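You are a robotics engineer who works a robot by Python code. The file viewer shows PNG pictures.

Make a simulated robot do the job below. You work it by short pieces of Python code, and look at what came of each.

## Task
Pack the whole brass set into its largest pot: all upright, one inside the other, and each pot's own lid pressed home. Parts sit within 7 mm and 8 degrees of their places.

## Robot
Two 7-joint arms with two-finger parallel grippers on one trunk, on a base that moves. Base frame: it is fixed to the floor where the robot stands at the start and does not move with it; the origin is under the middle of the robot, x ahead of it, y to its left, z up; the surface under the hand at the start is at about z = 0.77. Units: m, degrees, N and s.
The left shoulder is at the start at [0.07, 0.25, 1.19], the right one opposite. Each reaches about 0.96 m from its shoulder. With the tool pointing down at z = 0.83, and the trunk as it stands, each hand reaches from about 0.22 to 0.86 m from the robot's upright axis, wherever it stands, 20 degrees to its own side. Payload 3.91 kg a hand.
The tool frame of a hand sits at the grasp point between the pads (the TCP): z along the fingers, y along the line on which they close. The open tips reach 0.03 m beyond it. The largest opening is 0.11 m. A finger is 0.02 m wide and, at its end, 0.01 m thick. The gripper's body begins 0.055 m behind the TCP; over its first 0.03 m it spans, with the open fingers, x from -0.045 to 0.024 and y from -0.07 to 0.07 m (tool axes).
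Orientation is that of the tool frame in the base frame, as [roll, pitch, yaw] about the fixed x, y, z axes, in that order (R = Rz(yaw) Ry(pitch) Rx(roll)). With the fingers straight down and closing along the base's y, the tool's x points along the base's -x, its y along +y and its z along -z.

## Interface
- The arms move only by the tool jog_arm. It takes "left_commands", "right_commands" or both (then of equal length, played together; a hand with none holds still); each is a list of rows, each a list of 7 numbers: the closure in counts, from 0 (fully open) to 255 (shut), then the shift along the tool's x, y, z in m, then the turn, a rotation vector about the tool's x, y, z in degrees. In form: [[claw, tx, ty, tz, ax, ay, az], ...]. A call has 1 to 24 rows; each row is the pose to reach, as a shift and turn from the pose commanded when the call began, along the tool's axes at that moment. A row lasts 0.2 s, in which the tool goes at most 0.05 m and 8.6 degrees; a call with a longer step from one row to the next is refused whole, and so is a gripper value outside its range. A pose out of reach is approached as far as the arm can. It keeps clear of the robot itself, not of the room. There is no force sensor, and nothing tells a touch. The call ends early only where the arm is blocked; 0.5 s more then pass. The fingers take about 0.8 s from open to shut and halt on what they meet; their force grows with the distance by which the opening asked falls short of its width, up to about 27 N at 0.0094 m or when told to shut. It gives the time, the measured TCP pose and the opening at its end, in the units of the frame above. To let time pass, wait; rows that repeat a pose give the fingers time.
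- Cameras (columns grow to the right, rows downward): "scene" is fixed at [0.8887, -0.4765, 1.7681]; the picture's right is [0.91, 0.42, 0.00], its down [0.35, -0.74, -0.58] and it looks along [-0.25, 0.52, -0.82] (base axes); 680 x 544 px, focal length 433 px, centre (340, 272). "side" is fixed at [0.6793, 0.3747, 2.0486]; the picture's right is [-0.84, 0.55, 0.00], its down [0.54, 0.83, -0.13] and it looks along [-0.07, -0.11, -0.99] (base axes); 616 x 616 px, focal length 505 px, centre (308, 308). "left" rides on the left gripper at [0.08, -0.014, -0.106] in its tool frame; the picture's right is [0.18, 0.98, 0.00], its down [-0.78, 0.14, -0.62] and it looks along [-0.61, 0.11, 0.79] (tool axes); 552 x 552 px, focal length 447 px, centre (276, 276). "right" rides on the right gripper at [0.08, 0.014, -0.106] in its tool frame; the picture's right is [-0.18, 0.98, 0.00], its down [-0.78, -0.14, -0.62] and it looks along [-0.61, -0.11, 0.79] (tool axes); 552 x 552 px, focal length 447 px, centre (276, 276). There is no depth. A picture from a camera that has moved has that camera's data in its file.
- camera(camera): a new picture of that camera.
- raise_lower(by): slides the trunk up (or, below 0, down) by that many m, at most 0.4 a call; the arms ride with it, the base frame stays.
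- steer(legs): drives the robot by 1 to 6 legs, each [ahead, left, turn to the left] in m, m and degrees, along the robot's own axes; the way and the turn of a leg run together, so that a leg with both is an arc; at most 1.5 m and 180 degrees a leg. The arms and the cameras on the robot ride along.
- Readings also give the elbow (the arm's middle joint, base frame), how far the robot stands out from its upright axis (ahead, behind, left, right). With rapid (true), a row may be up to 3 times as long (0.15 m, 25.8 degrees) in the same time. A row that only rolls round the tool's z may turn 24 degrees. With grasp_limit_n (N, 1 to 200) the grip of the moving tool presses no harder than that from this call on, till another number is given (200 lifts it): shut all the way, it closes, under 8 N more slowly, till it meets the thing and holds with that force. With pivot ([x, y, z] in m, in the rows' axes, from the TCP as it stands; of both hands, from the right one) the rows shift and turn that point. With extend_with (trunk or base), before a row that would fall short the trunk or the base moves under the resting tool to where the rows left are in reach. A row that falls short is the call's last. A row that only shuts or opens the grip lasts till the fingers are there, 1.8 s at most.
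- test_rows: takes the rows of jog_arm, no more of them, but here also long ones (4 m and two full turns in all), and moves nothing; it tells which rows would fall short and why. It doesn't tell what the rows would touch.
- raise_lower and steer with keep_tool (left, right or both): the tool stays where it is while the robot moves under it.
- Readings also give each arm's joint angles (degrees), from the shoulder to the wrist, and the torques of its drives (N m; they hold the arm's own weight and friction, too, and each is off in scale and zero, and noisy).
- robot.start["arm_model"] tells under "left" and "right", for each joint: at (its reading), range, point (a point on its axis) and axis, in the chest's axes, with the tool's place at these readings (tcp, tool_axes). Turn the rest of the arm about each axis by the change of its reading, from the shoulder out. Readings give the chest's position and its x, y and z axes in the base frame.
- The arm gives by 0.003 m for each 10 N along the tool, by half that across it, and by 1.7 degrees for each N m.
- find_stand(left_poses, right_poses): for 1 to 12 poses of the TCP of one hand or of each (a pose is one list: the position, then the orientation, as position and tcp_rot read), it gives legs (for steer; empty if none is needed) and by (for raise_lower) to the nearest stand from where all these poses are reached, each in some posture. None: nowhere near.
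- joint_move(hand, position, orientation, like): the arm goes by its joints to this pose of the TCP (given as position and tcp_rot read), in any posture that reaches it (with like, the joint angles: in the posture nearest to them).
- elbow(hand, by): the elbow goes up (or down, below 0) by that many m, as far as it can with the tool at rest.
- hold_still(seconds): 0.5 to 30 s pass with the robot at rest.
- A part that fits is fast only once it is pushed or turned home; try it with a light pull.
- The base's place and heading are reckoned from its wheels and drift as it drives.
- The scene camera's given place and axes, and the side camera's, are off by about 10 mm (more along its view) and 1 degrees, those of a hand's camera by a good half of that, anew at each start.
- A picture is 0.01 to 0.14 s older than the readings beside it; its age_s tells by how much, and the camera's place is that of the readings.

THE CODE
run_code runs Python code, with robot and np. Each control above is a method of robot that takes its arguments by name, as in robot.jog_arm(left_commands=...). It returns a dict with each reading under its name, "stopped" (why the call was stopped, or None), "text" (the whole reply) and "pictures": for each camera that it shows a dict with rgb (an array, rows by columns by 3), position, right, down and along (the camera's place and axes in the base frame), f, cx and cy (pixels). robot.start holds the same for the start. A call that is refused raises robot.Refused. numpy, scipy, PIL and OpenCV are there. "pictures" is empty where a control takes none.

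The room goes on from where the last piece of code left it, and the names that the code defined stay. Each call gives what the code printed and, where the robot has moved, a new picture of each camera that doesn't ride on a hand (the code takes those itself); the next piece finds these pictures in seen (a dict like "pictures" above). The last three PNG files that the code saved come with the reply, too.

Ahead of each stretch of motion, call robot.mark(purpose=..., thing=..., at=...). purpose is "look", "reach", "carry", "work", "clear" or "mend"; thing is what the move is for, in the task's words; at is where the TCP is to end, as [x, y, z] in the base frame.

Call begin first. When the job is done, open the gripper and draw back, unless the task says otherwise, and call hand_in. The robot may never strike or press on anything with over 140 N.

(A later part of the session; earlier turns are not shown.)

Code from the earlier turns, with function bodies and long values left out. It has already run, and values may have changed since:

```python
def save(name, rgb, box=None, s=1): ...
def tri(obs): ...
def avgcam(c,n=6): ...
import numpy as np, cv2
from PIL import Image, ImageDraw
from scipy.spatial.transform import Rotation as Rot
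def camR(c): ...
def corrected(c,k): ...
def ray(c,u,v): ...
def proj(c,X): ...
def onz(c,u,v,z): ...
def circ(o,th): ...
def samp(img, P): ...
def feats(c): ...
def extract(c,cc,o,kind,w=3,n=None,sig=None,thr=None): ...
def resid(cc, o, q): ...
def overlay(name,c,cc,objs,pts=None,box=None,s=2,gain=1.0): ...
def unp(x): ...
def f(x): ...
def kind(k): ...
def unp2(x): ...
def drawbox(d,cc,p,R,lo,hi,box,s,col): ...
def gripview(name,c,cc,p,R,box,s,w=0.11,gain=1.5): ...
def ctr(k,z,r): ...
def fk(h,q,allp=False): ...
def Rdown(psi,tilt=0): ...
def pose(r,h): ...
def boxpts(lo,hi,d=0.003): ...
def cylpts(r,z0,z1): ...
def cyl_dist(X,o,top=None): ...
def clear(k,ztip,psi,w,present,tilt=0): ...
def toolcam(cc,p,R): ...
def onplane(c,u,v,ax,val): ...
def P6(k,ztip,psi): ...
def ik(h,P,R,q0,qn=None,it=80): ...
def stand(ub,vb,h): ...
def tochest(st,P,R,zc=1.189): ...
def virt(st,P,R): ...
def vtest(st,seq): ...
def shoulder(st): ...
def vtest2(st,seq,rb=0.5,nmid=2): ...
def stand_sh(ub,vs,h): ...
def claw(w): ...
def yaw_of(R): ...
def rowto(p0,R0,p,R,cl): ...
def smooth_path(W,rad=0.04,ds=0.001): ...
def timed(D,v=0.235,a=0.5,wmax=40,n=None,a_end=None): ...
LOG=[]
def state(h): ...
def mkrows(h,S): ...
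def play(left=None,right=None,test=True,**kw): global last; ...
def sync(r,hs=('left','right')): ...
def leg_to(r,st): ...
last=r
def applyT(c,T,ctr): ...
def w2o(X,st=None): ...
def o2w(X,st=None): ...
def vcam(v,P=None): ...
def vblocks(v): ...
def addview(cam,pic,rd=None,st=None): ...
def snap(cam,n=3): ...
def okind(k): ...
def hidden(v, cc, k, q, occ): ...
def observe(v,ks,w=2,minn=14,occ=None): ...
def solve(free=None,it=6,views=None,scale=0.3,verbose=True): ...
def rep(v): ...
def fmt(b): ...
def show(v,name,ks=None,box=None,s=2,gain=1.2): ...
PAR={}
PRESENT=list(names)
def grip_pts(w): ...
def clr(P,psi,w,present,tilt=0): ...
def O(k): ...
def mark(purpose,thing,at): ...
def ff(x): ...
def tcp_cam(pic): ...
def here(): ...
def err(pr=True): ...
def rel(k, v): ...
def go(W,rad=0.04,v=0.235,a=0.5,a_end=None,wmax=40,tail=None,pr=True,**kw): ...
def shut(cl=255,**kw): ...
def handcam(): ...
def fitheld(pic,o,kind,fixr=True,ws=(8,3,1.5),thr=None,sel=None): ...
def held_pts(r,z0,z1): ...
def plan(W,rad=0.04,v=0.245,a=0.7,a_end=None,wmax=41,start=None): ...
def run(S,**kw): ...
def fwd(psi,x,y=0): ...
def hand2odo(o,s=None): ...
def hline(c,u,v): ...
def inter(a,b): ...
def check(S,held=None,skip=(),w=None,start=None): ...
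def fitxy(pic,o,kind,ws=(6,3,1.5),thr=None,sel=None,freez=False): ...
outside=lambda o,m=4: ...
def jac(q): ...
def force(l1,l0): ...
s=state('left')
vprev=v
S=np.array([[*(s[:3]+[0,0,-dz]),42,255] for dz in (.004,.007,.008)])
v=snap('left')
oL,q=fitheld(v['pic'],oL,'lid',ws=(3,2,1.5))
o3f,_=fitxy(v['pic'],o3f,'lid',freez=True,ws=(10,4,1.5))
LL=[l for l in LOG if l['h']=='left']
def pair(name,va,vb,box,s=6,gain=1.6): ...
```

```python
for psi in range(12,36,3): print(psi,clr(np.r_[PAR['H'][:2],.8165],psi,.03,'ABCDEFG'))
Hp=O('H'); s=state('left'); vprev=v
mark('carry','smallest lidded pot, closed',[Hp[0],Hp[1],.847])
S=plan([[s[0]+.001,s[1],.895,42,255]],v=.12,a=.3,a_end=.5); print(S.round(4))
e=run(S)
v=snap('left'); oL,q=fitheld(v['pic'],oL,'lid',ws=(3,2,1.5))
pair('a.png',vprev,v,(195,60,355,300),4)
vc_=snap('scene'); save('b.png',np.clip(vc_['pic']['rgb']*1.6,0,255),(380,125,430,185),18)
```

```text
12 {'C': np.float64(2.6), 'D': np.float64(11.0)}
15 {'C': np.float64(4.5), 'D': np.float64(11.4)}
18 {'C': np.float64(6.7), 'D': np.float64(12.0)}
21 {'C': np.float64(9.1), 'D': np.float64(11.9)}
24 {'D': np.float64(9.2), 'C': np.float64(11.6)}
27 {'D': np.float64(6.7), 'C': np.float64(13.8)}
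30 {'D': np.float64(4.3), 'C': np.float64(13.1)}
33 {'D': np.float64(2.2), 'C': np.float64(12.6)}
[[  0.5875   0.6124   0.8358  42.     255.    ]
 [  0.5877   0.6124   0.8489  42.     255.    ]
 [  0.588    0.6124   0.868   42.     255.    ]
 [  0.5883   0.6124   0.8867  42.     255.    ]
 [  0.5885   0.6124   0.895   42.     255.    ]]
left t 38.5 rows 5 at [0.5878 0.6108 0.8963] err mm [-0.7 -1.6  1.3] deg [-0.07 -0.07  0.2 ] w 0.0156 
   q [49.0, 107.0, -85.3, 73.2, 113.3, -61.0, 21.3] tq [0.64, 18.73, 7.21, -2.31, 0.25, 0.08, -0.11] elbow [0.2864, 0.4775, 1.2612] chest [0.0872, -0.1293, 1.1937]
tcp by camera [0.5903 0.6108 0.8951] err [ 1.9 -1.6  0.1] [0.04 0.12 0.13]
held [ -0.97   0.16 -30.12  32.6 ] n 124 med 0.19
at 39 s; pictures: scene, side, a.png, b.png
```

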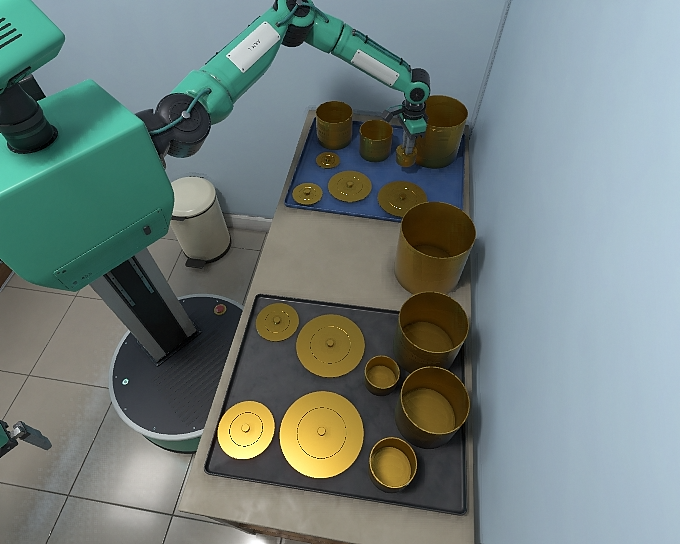

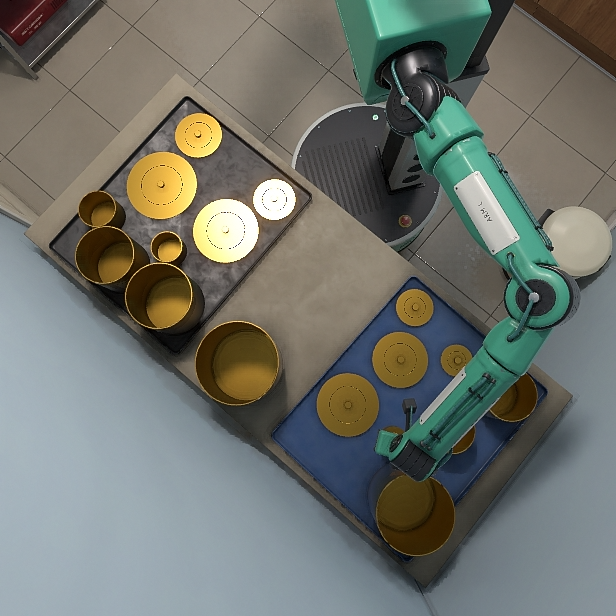

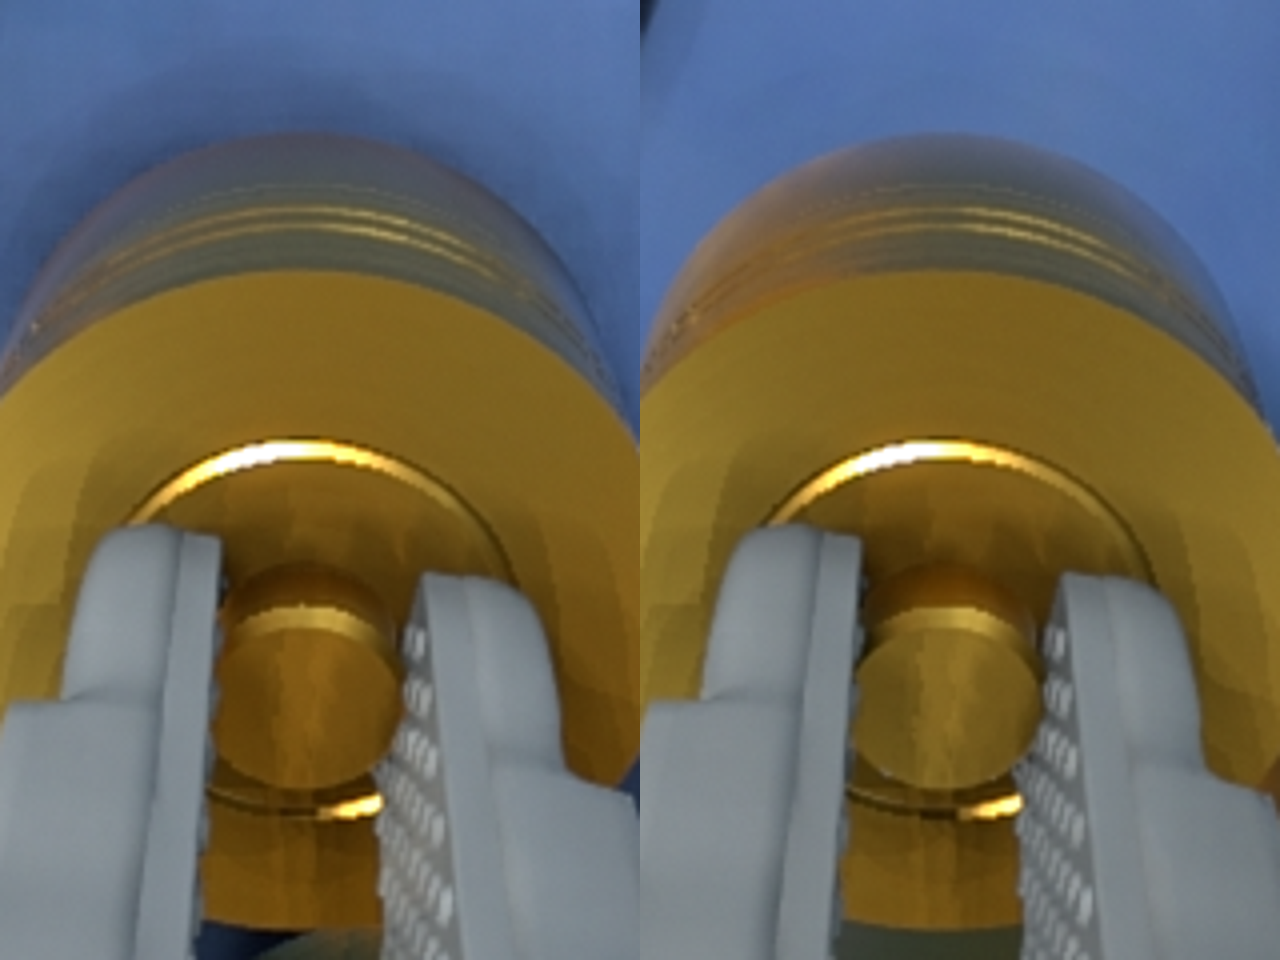

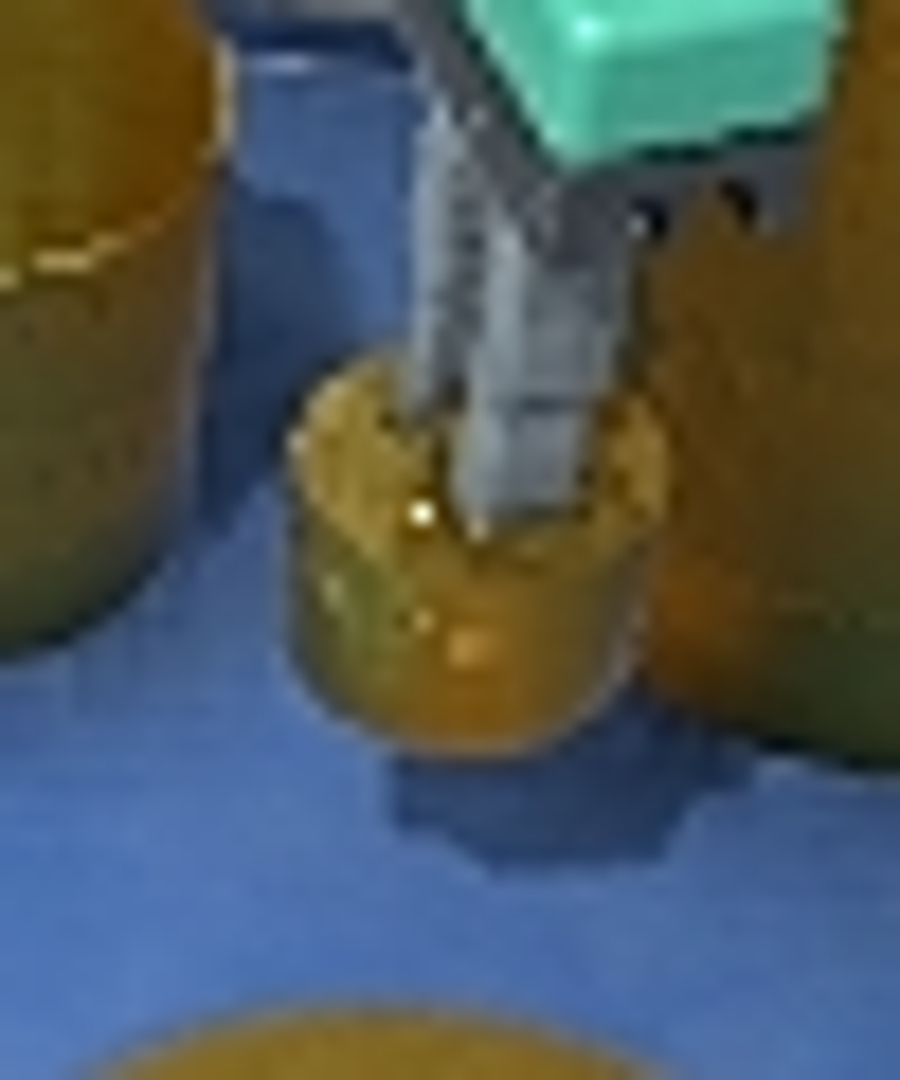

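```python
PRESENT.remove('I')
tg=Hp-fwd(22,oL[0],oL[1])
S=plan([[.60,.27,.935,34,255],[.70,-.06,.94,24,255],[tg[0],tg[1],.935,22,255],[tg[0],tg[1],.92,22,255]],rad=[0,.15,.07,.015,0],v=.24,a=.45,a_end=.3)
if check(S,held=(.033,.030,.07),w=.016)>.015:
    e=run(S)
    v=snap('left'); oL,q=fitheld(v['pic'],oL,'lid',ws=(3,2,1.5))
    def inhand(k,r=None):
        s=state('left'); return np.r_[Rot.from_euler('z',-s[3],degrees=True).apply(O(k)-s[:3]),PAR[k][3] if r is None else r]
    o0=inhand('H'); print(o0)
    oP,q=fitxy(v['pic'],o0,'rim',ws=(8,3,1.5))
    overlay('a.png',v['pic'],handcam(),{'':oL,' ':oP},[q],s=2,gain=1.3)
```

```text
rows 20 clearance ['B 20 mm @1', 'H 21 mm @20', 'D 26 mm @20', 'C 28 mm @20']
left t 43.4 rows 20 at [ 0.8002 -0.087   0.9199] err mm [ 0.2 -1.4 -0.1] deg [0.  0.  0.2] w 0.0156 
   q [64.3, 38.9, -62.4, 84.8, 69.0, -98.2, 80.4] tq [25.38, 3.67, 9.04, 4.96, 0.25, 0.08, -0.08] elbow [0.5848, 0.2172, 1.0668] chest [0.0892, -0.1301, 1.1959]
tcp by camera [ 0.801  -0.0882  0.9192] err [ 1.  -2.6 -0.8] [-0.02 -0.1   0.15]
held [ -1.04   0.17 -30.12  32.6 ] n 128 med 0.1
[-0.00097318  0.00016243 -0.09111703  0.03844244]
fit [  0.43   2.48 -91.12  38.44] n 172 med 0.15
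at 43 s; pictures: scene, side, a.png
```

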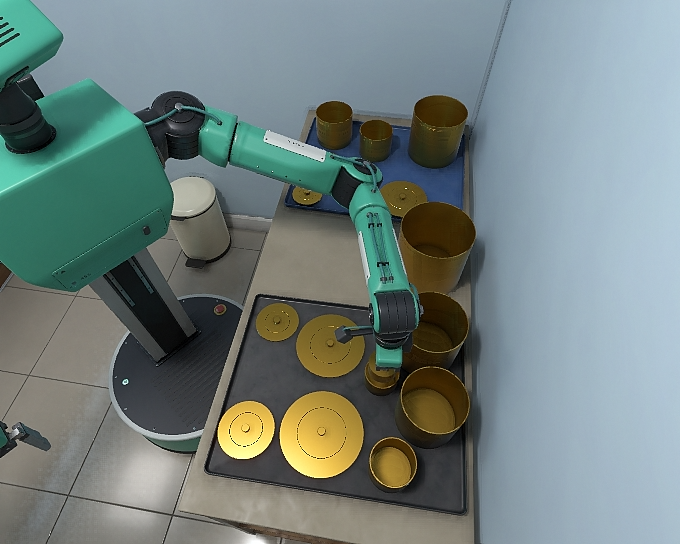

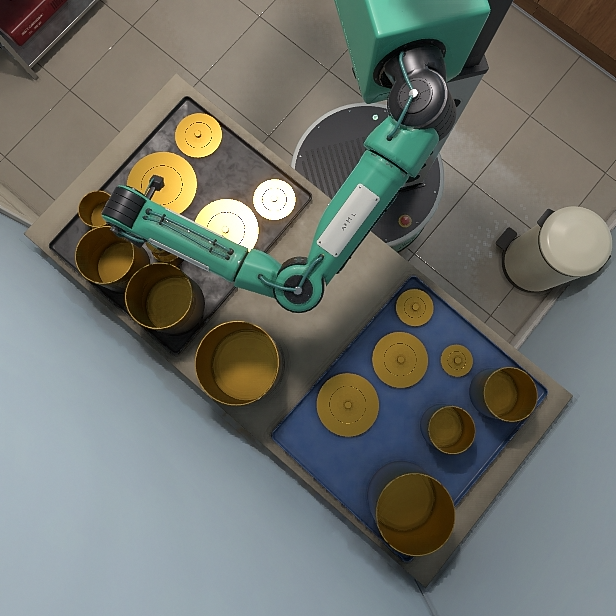

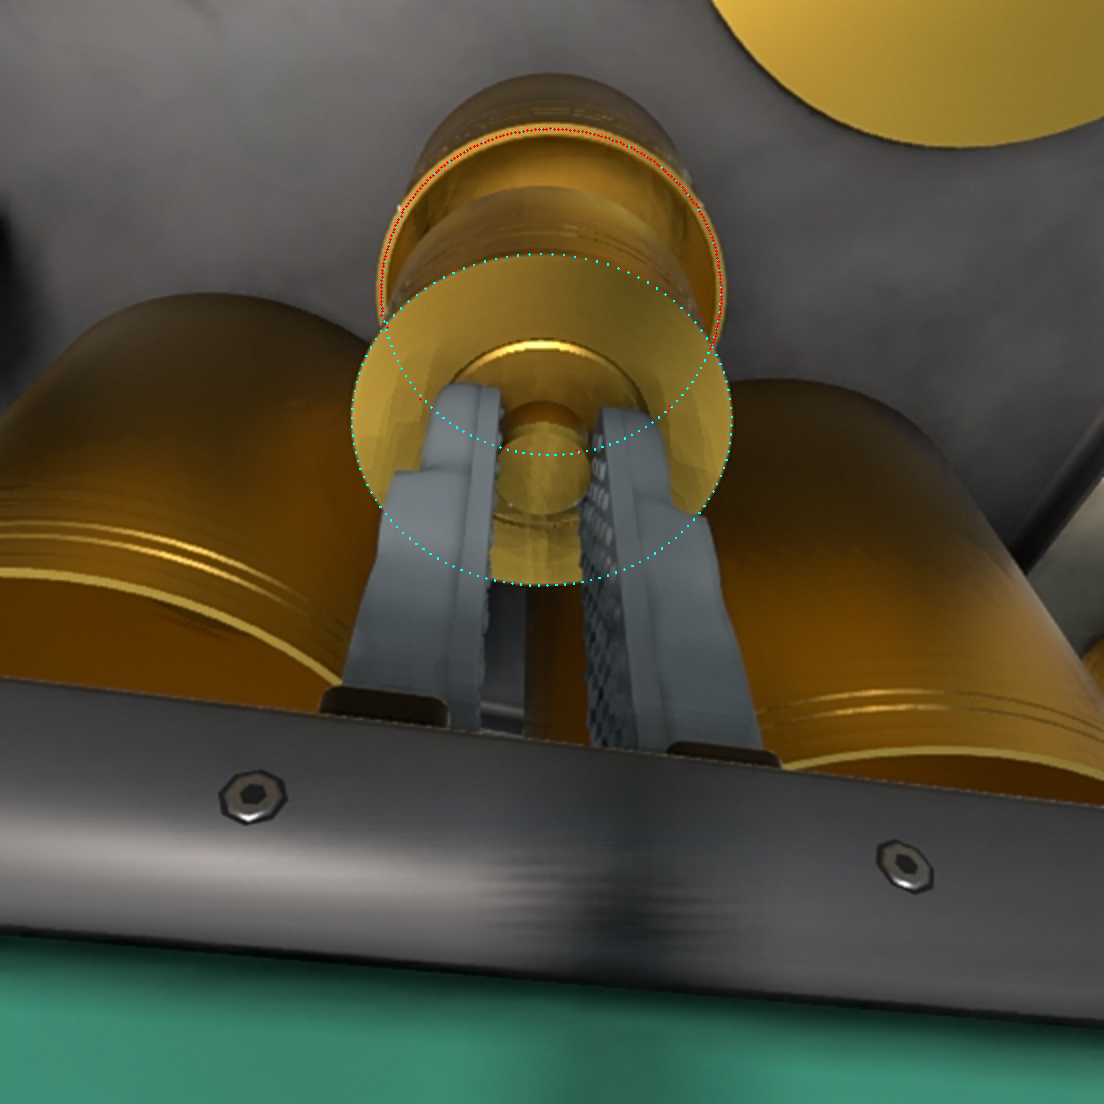

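```python
def actual():
    l=LOG[-1]; return (l['p']+l['pc'])/2
Hh=actual()+fwd(22,oP[0],oP[1]); print(Hh,O('H'))
tg=np.r_[(Hh[:2]+O('H')[:2])/2,.8465]-fwd(22,oL[0],oL[1])
s=state('left')
S=plan([[tg[0],tg[1],s[2]-.015,22,255],[*tg,22,255]],rad=.01,v=.09,a=.3,a_end=.12); print(S.round(4))
check(S,w=.016,skip='H'); e=run(S)
v=snap('left'); oL,q=fitheld(v['pic'],oL,'lid',ws=(3,2,1.5))
oP,q=fitxy(v['pic'],inhand('H'),'rim',ws=(8,3,1.5),freez=True)
overlay('a.png',v['pic'],handcam(),{'':oL,' ':oP},[q],box=(110,60,440,380),s=3,gain=1.3)
```

```text
[ 0.80006984 -0.08514666  0.91954985] [ 0.79905813 -0.08584449  0.82888297]
[[ 8.003e-01 -8.550e-02  9.136e-01  2.200e+01  2.550e+02]
 [ 8.006e-01 -8.530e-02  8.984e-01  2.200e+01  2.550e+02]
 [ 8.006e-01 -8.530e-02  8.820e-01  2.200e+01  2.550e+02]
 [ 8.006e-01 -8.530e-02  8.672e-01  2.200e+01  2.550e+02]
 [ 8.006e-01 -8.530e-02  8.563e-01  2.200e+01  2.550e+02]
 [ 8.006e-01 -8.530e-02  8.495e-01  2.200e+01  2.550e+02]
 [ 8.006e-01 -8.530e-02  8.465e-01  2.200e+01  2.550e+02]]
rows 7 clearance ['C 8 mm @7', 'D 9 mm @7', 'L2 59 mm @7', 'L1 79 mm @7']
left t 45.2 rows 7 at [ 0.7997 -0.0837  0.8485] err mm [-0.9  1.6  2. ] deg [ 0.17 -0.15  0.2 ] w 0.0156 
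   q [58.9, 37.8, -63.7, 81.4, 65.0, -91.8, 78.4] tq [22.64, 2.53, 6.71, 4.85, 0.35, 0.15, -0.03] elbow [0.5754, 0.2157, 1.0356] chest [0.0901, -0.1311, 1.1965]
tcp by camera [ 0.8002 -0.0849  0.8484] err [-0.4  0.4  1.9] [ 0.11 -0.19  0.15]
held [ -0.93   0.17 -30.34  32.6 ] n 86 med 0.18
fit [-4.500e-01  3.000e-02 -1.915e+01  3.844e+01] n 200 med 0.21
at 45 s; pictures: scene, side, a.png
```

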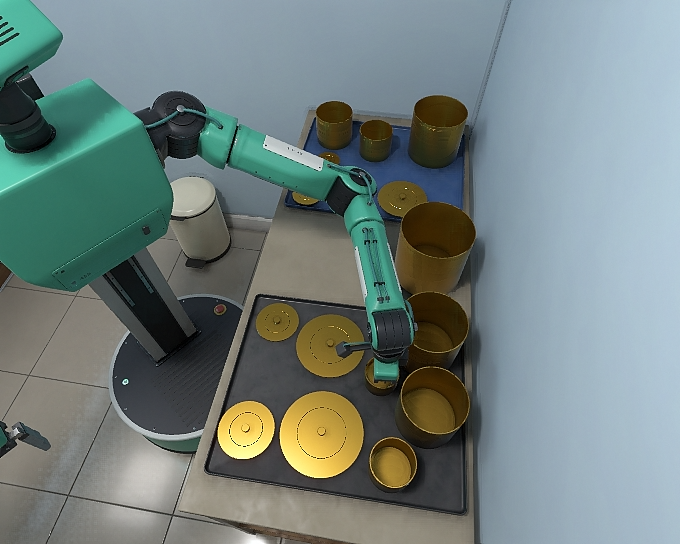

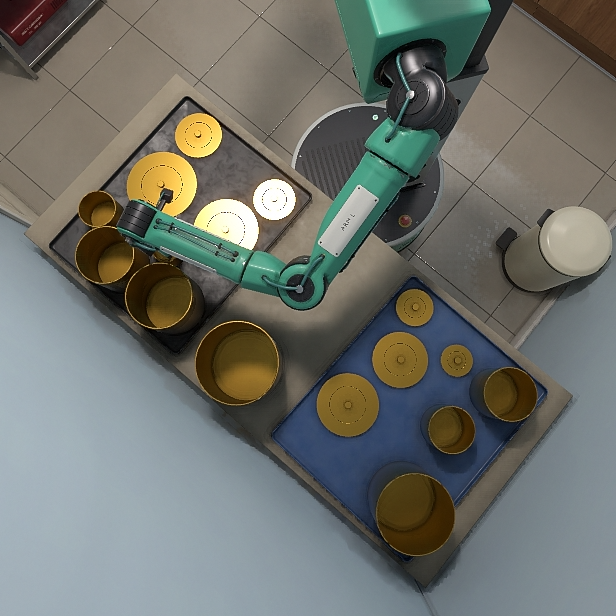

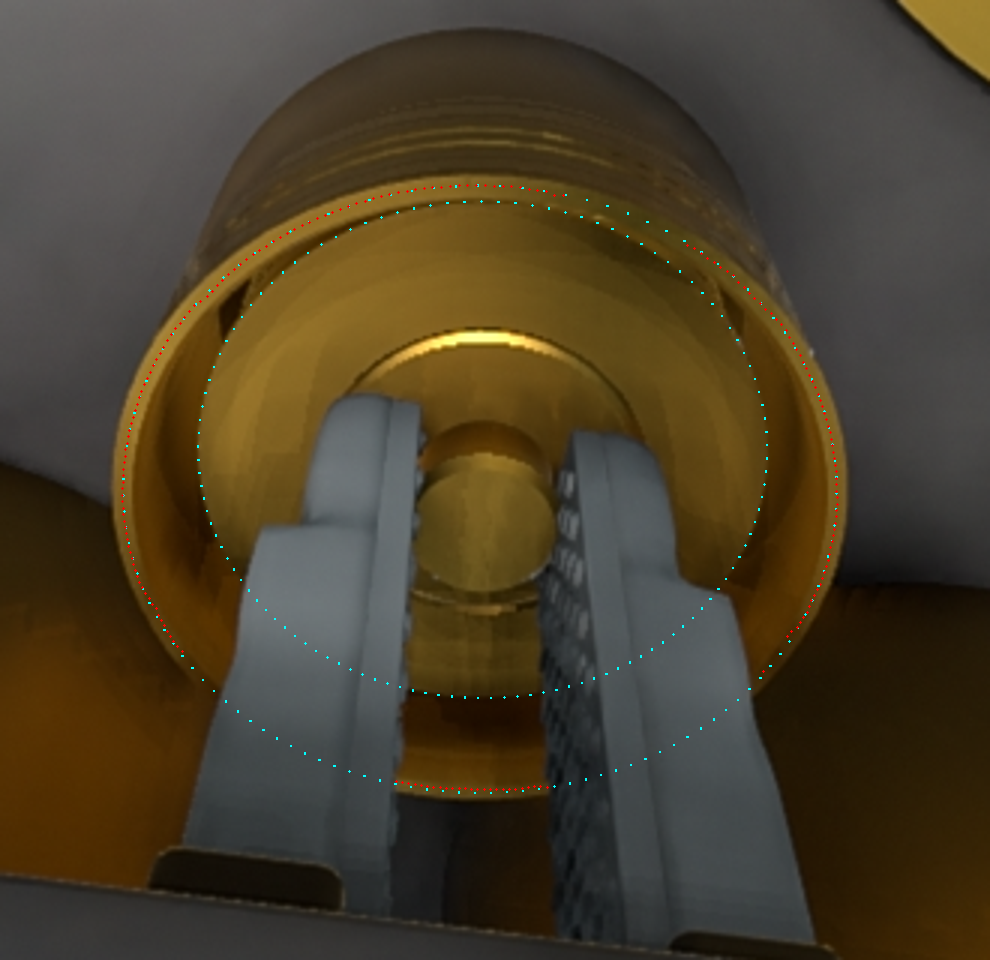

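```python
POT={}
POT['H']=np.r_[(actual()+fwd(22,oP[0],oP[1]))[:2],actual()[2]+oP[2]]; print('H',POT['H'])
WO=claw(.034)
mark('clear','smallest lidded pot, closed',state('left')[:3]+[0,0,.06])
shut(WO)
def split(S,n=24):
    return [S] if len(S)<=n else [S[:len(S)//2],S[len(S)//2:]]
Lp=O('L8'); s=state('left')
W=[[s[0],s[1],.915,22,WO],[.66,.10,.925,42,WO],[.50,.40,.92,78,WO],[Lp[0],Lp[1],.90,100,WO],[Lp[0],Lp[1],.85,100,WO]]
S=plan(W,rad=[0,.03,.15,.15,.035,0],v=.245,a=.7,a_end=.4)
ok=check(S,skip='H'); 
back=timed(smooth_path([S[-1],[*Lp[:2],.812,100,WO],[*Lp[:2],.9,100,WO]]+W[2::-1]+[[s[0],s[1],.865,22,WO],[s[0],s[1],.94,22,WO],[*O('G')[:2],.94,17,WO],[*O('G')[:2],.865,17,WO]],0.001),n=1)
chain=[S[i] for i in (3,7,11,15,19,len(S)-1)]+[np.array(w) for w in [[*Lp[:2],.812,100,WO],[*Lp[:2],.9,100,WO]]+W[2::-1]+[[s[0],s[1],.865,22,WO],[s[0],s[1],.94,22,WO],[*O('G')[:2],.94,17,WO],[*O('G')[:2],.865,17,WO]]]
print(robot.test_rows(left_commands=mkrows('left',chain))['text'])
```

```text
H [ 0.79950404 -0.08442289  0.82930244]
left t 45.7 rows 1 at [ 0.8    -0.0836  0.8485] err mm [-0.6  1.7  2. ] deg [ 0.17 -0.15  0.2 ] w 0.0335 
   q [59.0, 37.8, -63.7, 81.3, 65.0, -91.8, 78.4] tq [21.98, 3.58, 7.19, 4.16, 0.23, 0.24, -0.1] elbow [0.5744, 0.2128, 1.0366] chest [0.0901, -0.1311, 1.1964]
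rows 21 clearance ['C 8 mm @1', 'D 11 mm @1', 'E 27 mm @21', 'L8 31 mm @21']
every row is in reach
at 46 s; pictures: scene, side
```

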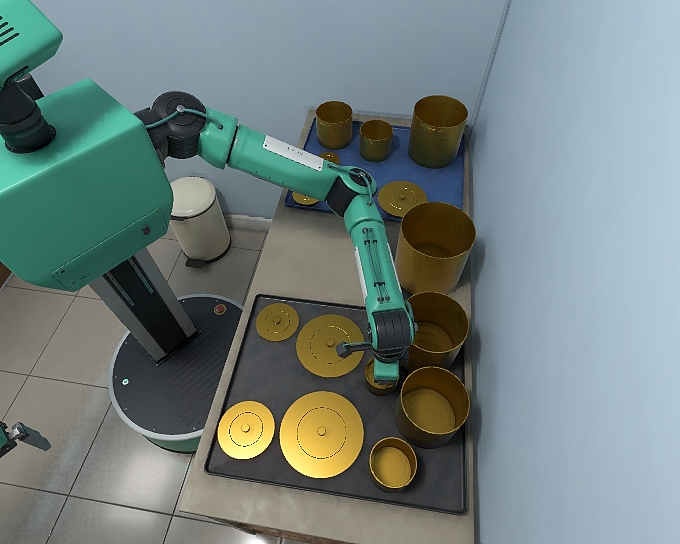

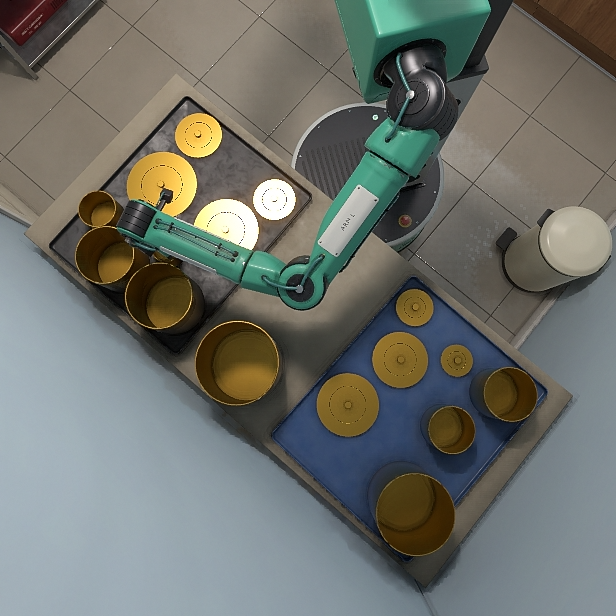

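```python
mark('reach','lid of the second lidded pot',Lp+[0,0,.031])
e=run(S)
v=snap('left')
RL_={('L%d'%i):(.1851-.015*(i-1))/2 for i in range(1,10)}
o0=inhand('L8',RL_['L8']); print(o0)
oL,q=fitheld(v['pic'],o0,'lid',ws=(10,3,1.5))
overlay('a.png',v['pic'],handcam(),{'':oL,' ':np.r_[oL[:2],oL[2]+.0093,.0082]},[q],s=2,gain=1.3)
print({k:round(PAR[k][3]*2000,2) for k in PAR if k[0]=='L'})
```

```text
left t 50.9 rows 21 at [0.3385 0.5482 0.8505] err mm [-0.2 -0.5  0.5] deg [ 0.2   0.03 -0.2 ] w 0.0337 
   q [52.1, 130.3, -113.6, 105.3, 108.8, -34.5, 77.9] tq [-10.02, 12.77, 4.57, -1.12, 0.11, 0.06, -0.04] elbow [0.1453, 0.449, 1.3412] chest [0.0875, -0.1283, 1.1972]
tcp by camera [0.3395 0.549  0.8497] err [ 0.8  0.2 -0.3] [ 0.09  0.08 -0.27]
[ 0.          0.         -0.06932763  0.04005   ]
held [-4.000e-02  6.500e-01 -6.823e+01  4.005e+01] n 164 med 0.1
{'L1': np.float64(185.88), 'L2': np.float64(170.98), 'L3': np.float64(155.93), 'L4': np.float64(140.89), 'L5': np.float64(126.02), 'L6': np.float64(111.16), 'L7': np.float64(96.17), 'L8': np.float64(80.93), 'L9': np.float64(66.04)}
at 51 s; pictures: scene, side, a.png
```

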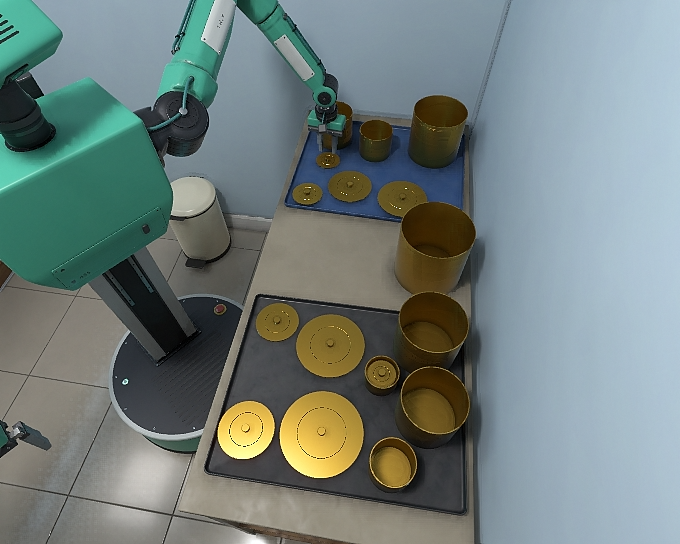

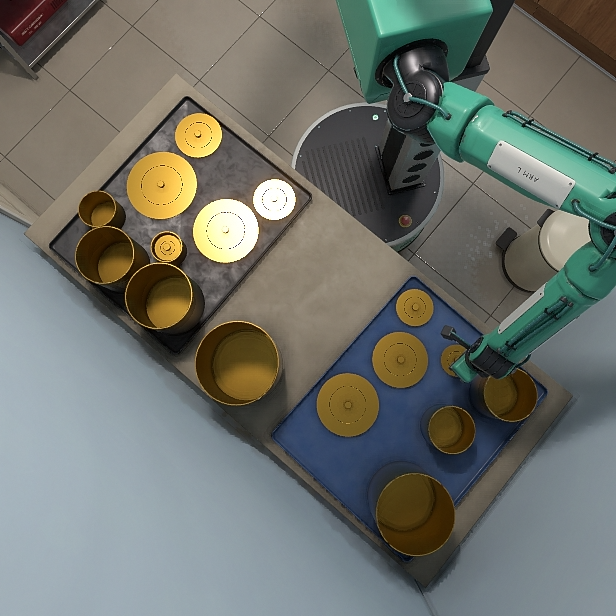

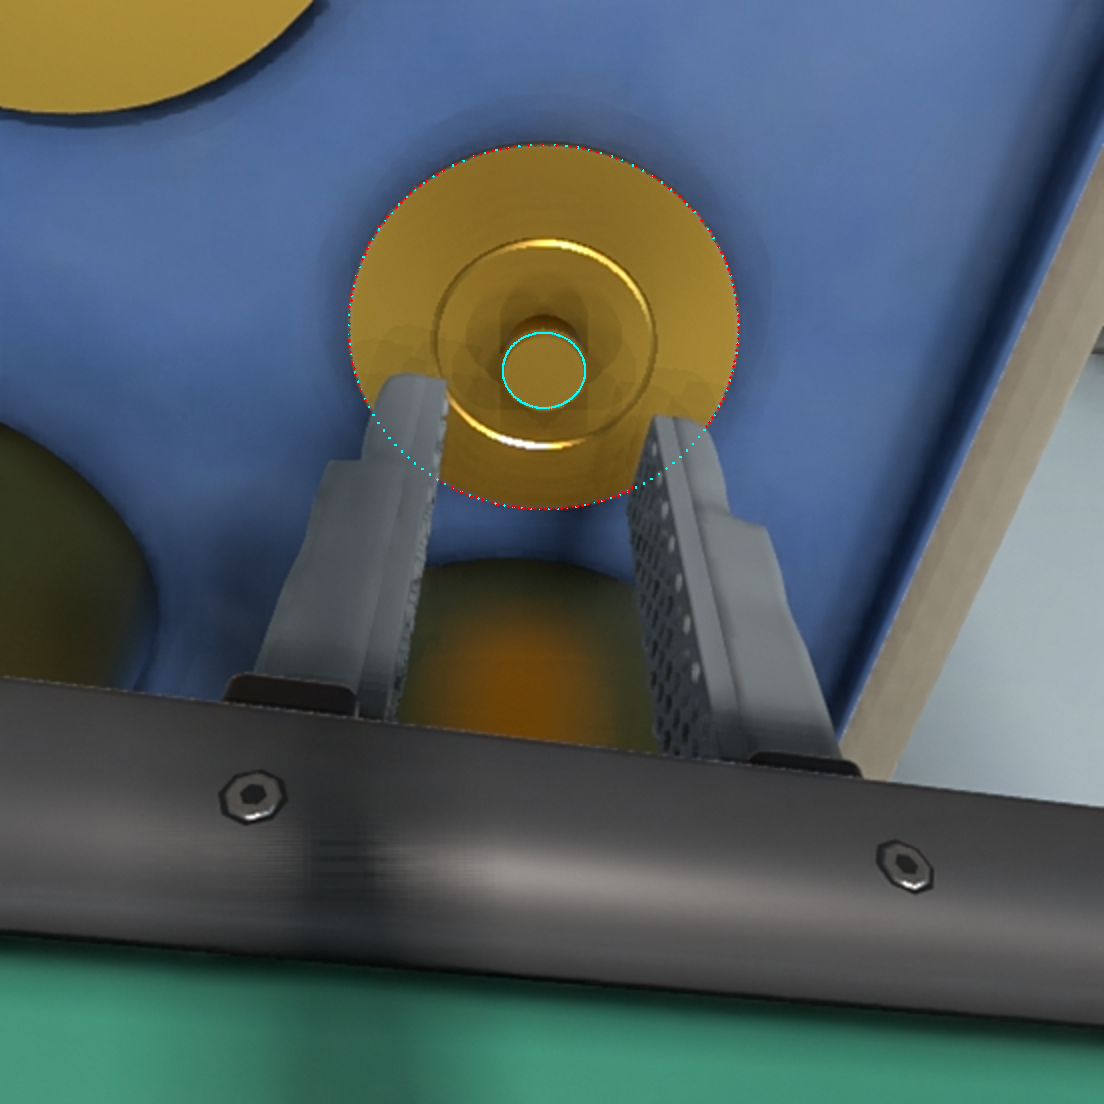

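```python
def pick_lid(oL,gap=.0015):
    s=state('left'); tg=hand2odo(oL)+[0,0,.030+gap]
    S=plan([[tg[0],tg[1],(s[2]+tg[2])/2,s[3],s[4]],[*tg,s[3],s[4]]],rad=.01,v=.07,a=.35,a_end=.11)
    S=np.vstack([S,np.r_[S[-1][:4],255]])
    run(S)
    v=snap('left'); o,q=fitheld(v['pic'],[0,0,-.030-gap,oL[3]],'lid',ws=(8,3,1.5))
    return v,o,q
v,oL,q=pick_lid(oL)
PRESENT.remove('L8')
assert .012<last['left_width']<.019
s=state('left'); tg=POT['H']-fwd(22,oL[0],oL[1])+[0,0,-oL[2]]
mark('carry','lid of the second lidded pot',tg+[0,0,.003])
W=[[s[0],s[1],.895,100,255],[.50,.40,.915,78,255],[.66,.08,.92,38,255],[tg[0],tg[1],.915,22,255],[tg[0],tg[1],tg[2]+.025,22,255]]
S=plan(W,rad=[0,.035,.15,.15,.03,0],v=.245,a=.6,a_end=.3)
if check(S,held=(.040,.031,.04),w=.016)>.008:
    e=run(S)
    v=snap('left'); oL,q=fitheld(v['pic'],oL,'lid',ws=(3,2,1.5))
    def inhandp(P,r):
        s=state('left'); return np.r_[Rot.from_euler('z',-s[3],degrees=True).apply(P-actual()),r]
    o0=inhandp(POT['H'],PAR['H'][3]); print(o0)
    oP,q=fitxy(v['pic'],o0,'rim',ws=(6,3,1.5),sel=outside(oL,6))
    overlay('a.png',v['pic'],handcam(),{'':oL,' ':oP},[q],box=(130,40,420,330),s=4,gain=1.5)
```

```text
left t 52.7 rows 6 at [0.3373 0.5485 0.8134] err mm [-0.8 -0.1  0.1] deg [0.08 0.12 0.3 ] w 0.0157 
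   q [53.7, 126.0, -118.6, 102.9, 108.1, -30.2, 79.4] tq [-9.54, 13.23, 4.53, -0.68, 0.12, 0.07, -0.06] elbow [0.1622, 0.4589, 1.3215] chest [0.0876, -0.1282, 1.1972]
tcp by camera [0.3392 0.5485 0.8132] err [ 1.1 -0.1 -0.1] [0.16 0.14 0.17]
held [ 4.000e-02  1.200e-01 -3.177e+01  4.005e+01] n 155 med 0.1
rows 21 clearance ['C 10 mm @18', 'E 14 mm @1', 'H 17 mm @21', 'D 20 mm @21']
left t 57.9 rows 21 at [ 0.799  -0.0847  0.8862] err mm [-0.5 -0.2  0.1] deg [-0.26  0.11  0.2 ] w 0.0158 
   q [60.5, 38.4, -61.5, 83.5, 66.3, -95.6, 79.0] tq [24.67, 3.93, 8.57, 5.58, 0.21, 0.06, -0.09] elbow [0.5815, 0.2175, 1.047] chest [0.0882, -0.1307, 1.1992]
tcp by camera [ 0.7999 -0.0864  0.8852] err [ 0.4 -1.8 -0.9] [-0.11  0.02  0.07]
held [ 2.000e-02  1.400e-01 -3.187e+01  4.005e+01] n 140 med 0.1
[ 0.00044467  0.00101496 -0.05639726  0.03844244]
fit [ -0.15   0.18 -56.4   38.44] n 84 med 0.11
at 58 s; pictures: scene, side, a.png
```

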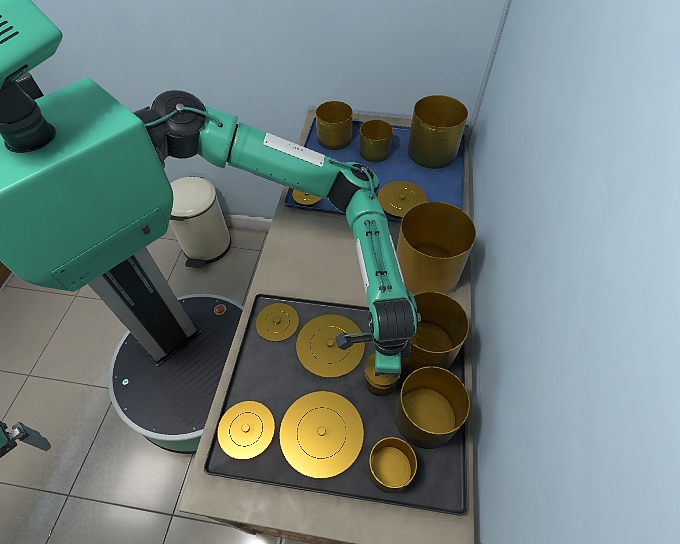

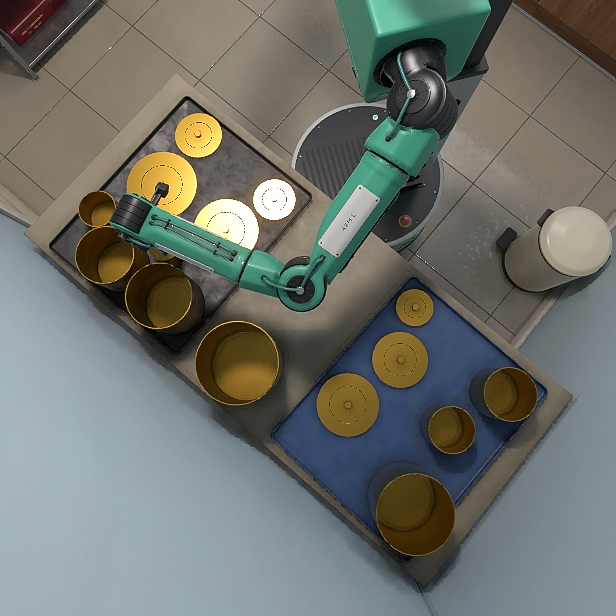

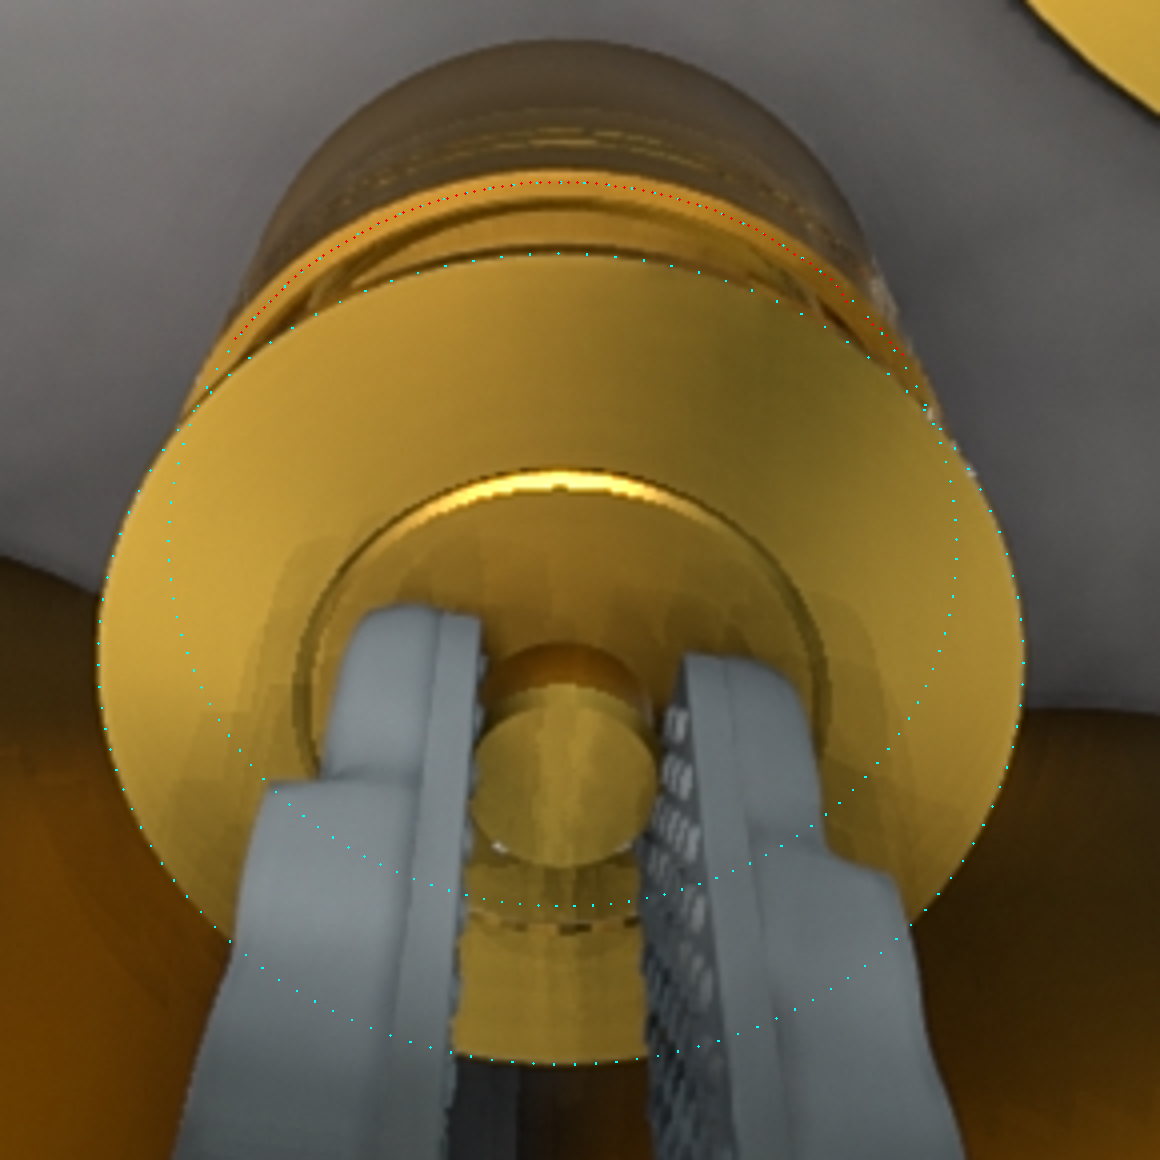

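```python
def press(dxy,h,over=.016,name='lid'):
    # h: way down to the seat (lid top 3 mm over the rim, tips on the plate)
    s=state('left'); n0=len(LOG)-1
    c=h-.0075   # the plug meets the rim about here
    dz=list(np.array([.35,.75,1.0])*c)+[c+.003,c+.006,h+.003,h+over*.55,h+over*.88,h+over]
    S=np.array([[*(s[:3]+dxy+[0,0,-z]),s[3],255] for z in dz])
    mark('work',name,s[:3]+dxy+[0,0,-h])
    run(S); print('force',force(LOG[-1],LOG[n0])[0])
vprev=v
press(fwd(22,*(oP[:2]-oL[:2])),-oP[2]-.033,name='lid of the second lidded pot')
v=snap('left'); oL,q=fitheld(v['pic'],oL,'lid',ws=(4,2,1.5))
print('lid top over rim',actual()[2]+oL[2]-POT['H'][2])
overlay('a.png',v['pic'],handcam(),{},box=(130,40,420,330),s=4,gain=1.5)
vc_=snap('scene'); save('b.png',np.clip(vc_['pic']['rgb']*1.6,0,255),(355,345,410,400),16)
```

```text
left t 59.9 rows 9 at [ 0.7993 -0.0846  0.8621] err mm [-0.  -0.  15.4] deg [-0.26 -0.43  0.3 ] w 0.0158 
   q [58.8, 37.6, -61.8, 81.5, 64.7, -93.2, 77.9] tq [5.78, 1.53, -1.3, 0.09, 0.17, 0.86, -0.09] elbow [0.5749, 0.2153, 1.038] chest [0.0868, -0.1306, 1.2003]
tcp by camera [ 0.801  -0.0855  0.8618] err [ 1.7 -0.9 15.1] [-0.24 -0.38  0.14]
force -31.16498188012148
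held [ -0.13   0.22 -30.05  40.05] n 143 med 0.11
lid top over rim 0.002591673647014958
at 60 s; pictures: scene, side, a.png, b.png
```

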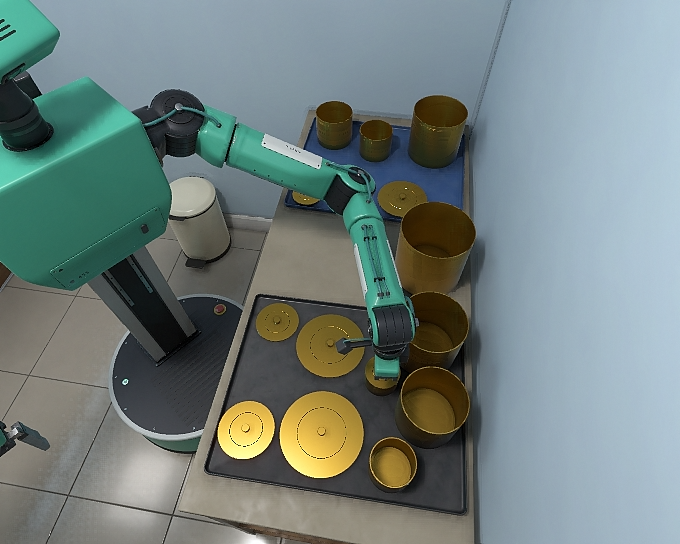

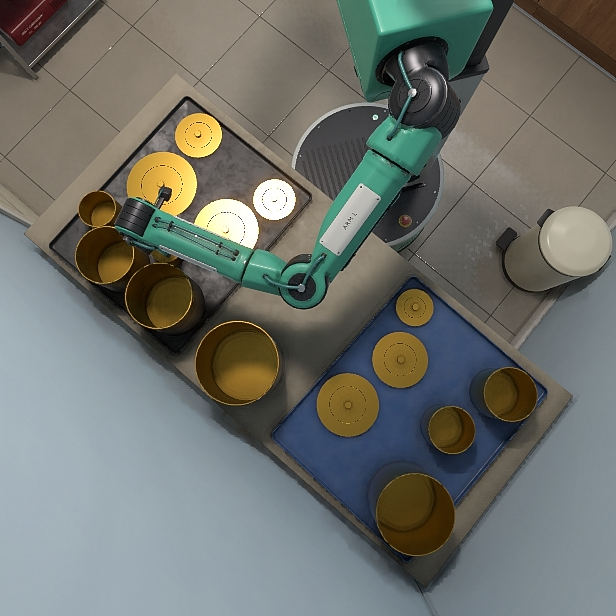

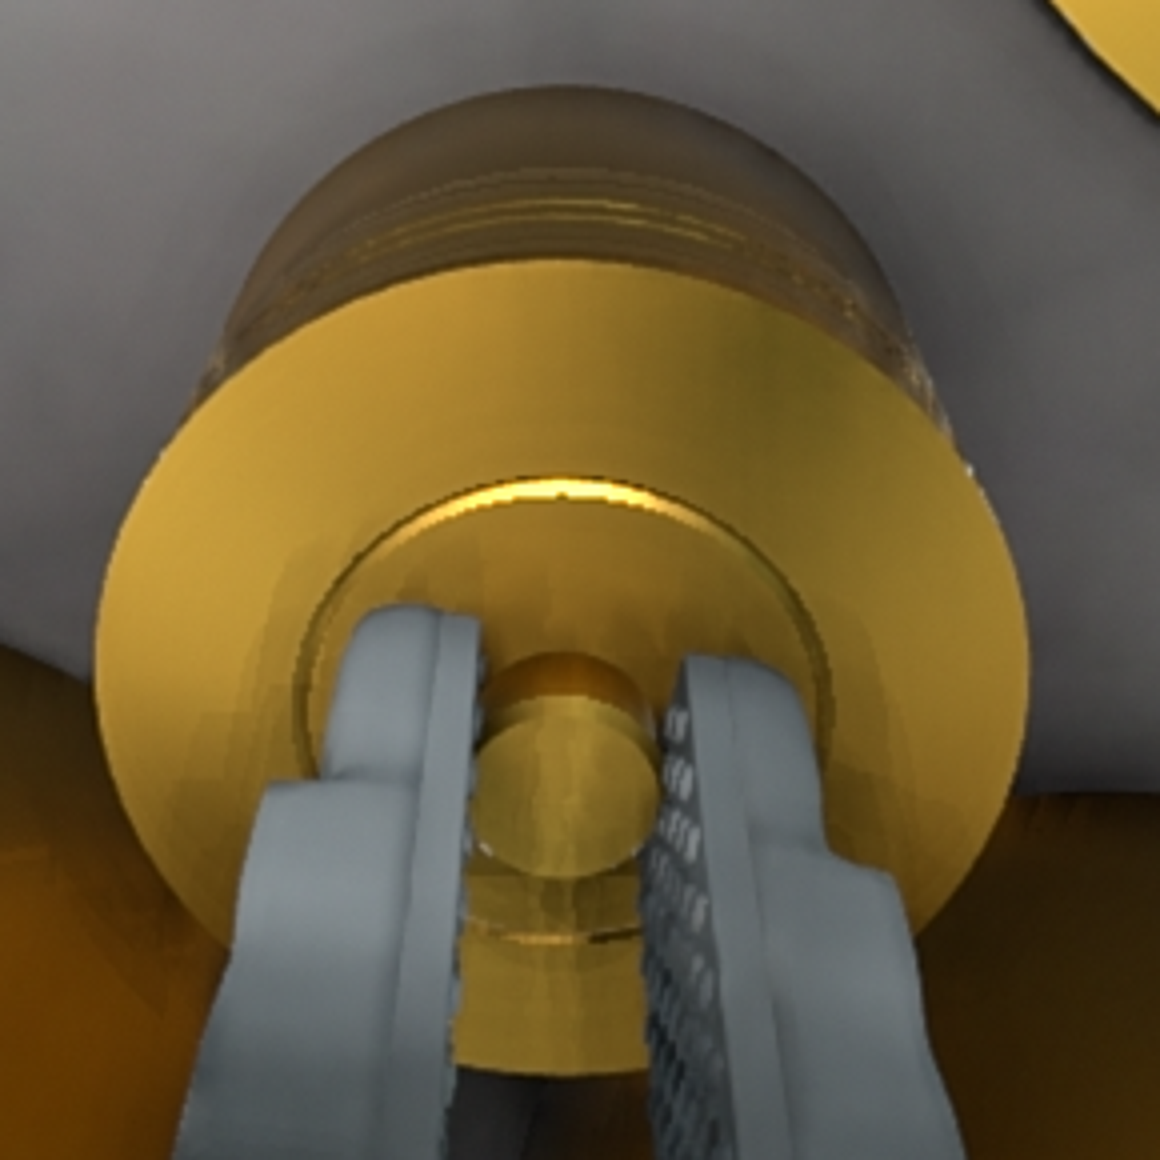

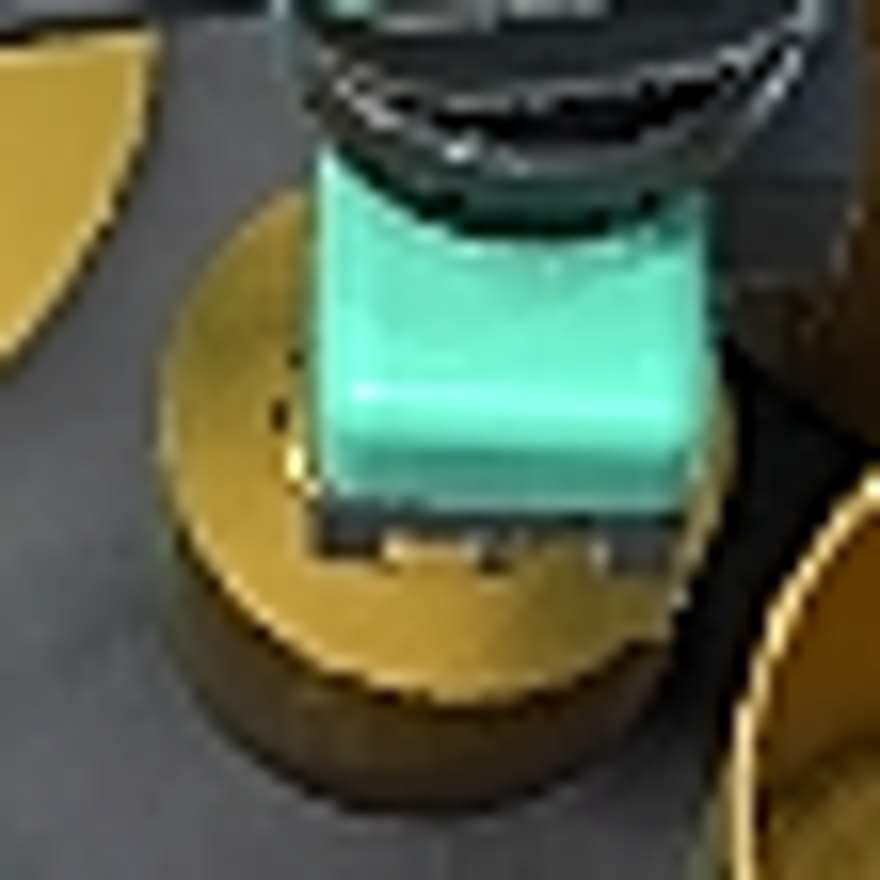

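```python
ZT=.7757  # tray floor
def pkg(k):
    return (PAR[k][3]+.0018,.030,.033+O(k)[2]-ZT)
hp=pkg('H'); print(hp); PRESENT.remove('H')
Gp=O('G'); s=state('left'); tg=Gp-fwd(22,oL[0],oL[1]); zh=Gp[2]+hp[2]+.018
mark('carry','second lidded pot, closed',[tg[0],tg[1],.865])
S=plan([[s[0],s[1],.93,22,255],[.80,-.21,zh+.012,22,255],[tg[0],tg[1],zh+.008,22,255],[tg[0],tg[1],zh,22,255]],rad=[0,.04,.05,.008,0],v=.18,a=.3,a_end=.25)
if check(S,held=hp,w=.016)>.007:
    e=run(S)
    v=snap('left'); oL,q=fitheld(v['pic'],oL,'lid',ws=(3,2,1.5))
    o0=inhandp(Gp,PAR['G'][3]); print(o0)
    oP,q=fitxy(v['pic'],o0,'rim',ws=(6,3,1.5),sel=outside(oL,6))
    overlay('a.png',v['pic'],handcam(),{'':oL,' ':oP},[q],box=(130,0,420,330),s=3,gain=1.5)
```

```text
(np.float64(0.04024244143072216), 0.03, np.float64(0.08618297229433824))
rows 12 clearance ['C 9 mm @1', 'D 11 mm @1', 'G 18 mm @12', 'L2 24 mm @2']
left t 63.4 rows 12 at [ 0.8934 -0.2575  0.9509] err mm [ 0.2  0.  -0.2] deg [ 0.13 -0.06  0.2 ] w 0.0154 
   q [77.8, 7.3, -63.1, 37.5, 62.3, -94.9, 66.9] tq [34.11, -0.87, 5.52, 5.98, 0.24, -0.05, -0.08] elbow [0.6155, -0.0072, 1.1226] chest [0.0898, -0.132, 1.1961]
tcp by camera [ 0.8931 -0.2581  0.9512] err [-0.1 -0.5  0. ] [0.22 0.01 0.15]
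held [ -0.14   0.16 -29.94  40.05] n 128 med 0.1
[-3.94414891e-05  4.63869180e-04 -1.04074108e-01  4.59734144e-02]
fit [   0.74    0.41 -104.07   45.97] n 146 med 0.09
at 63 s; pictures: scene, side, a.png
```

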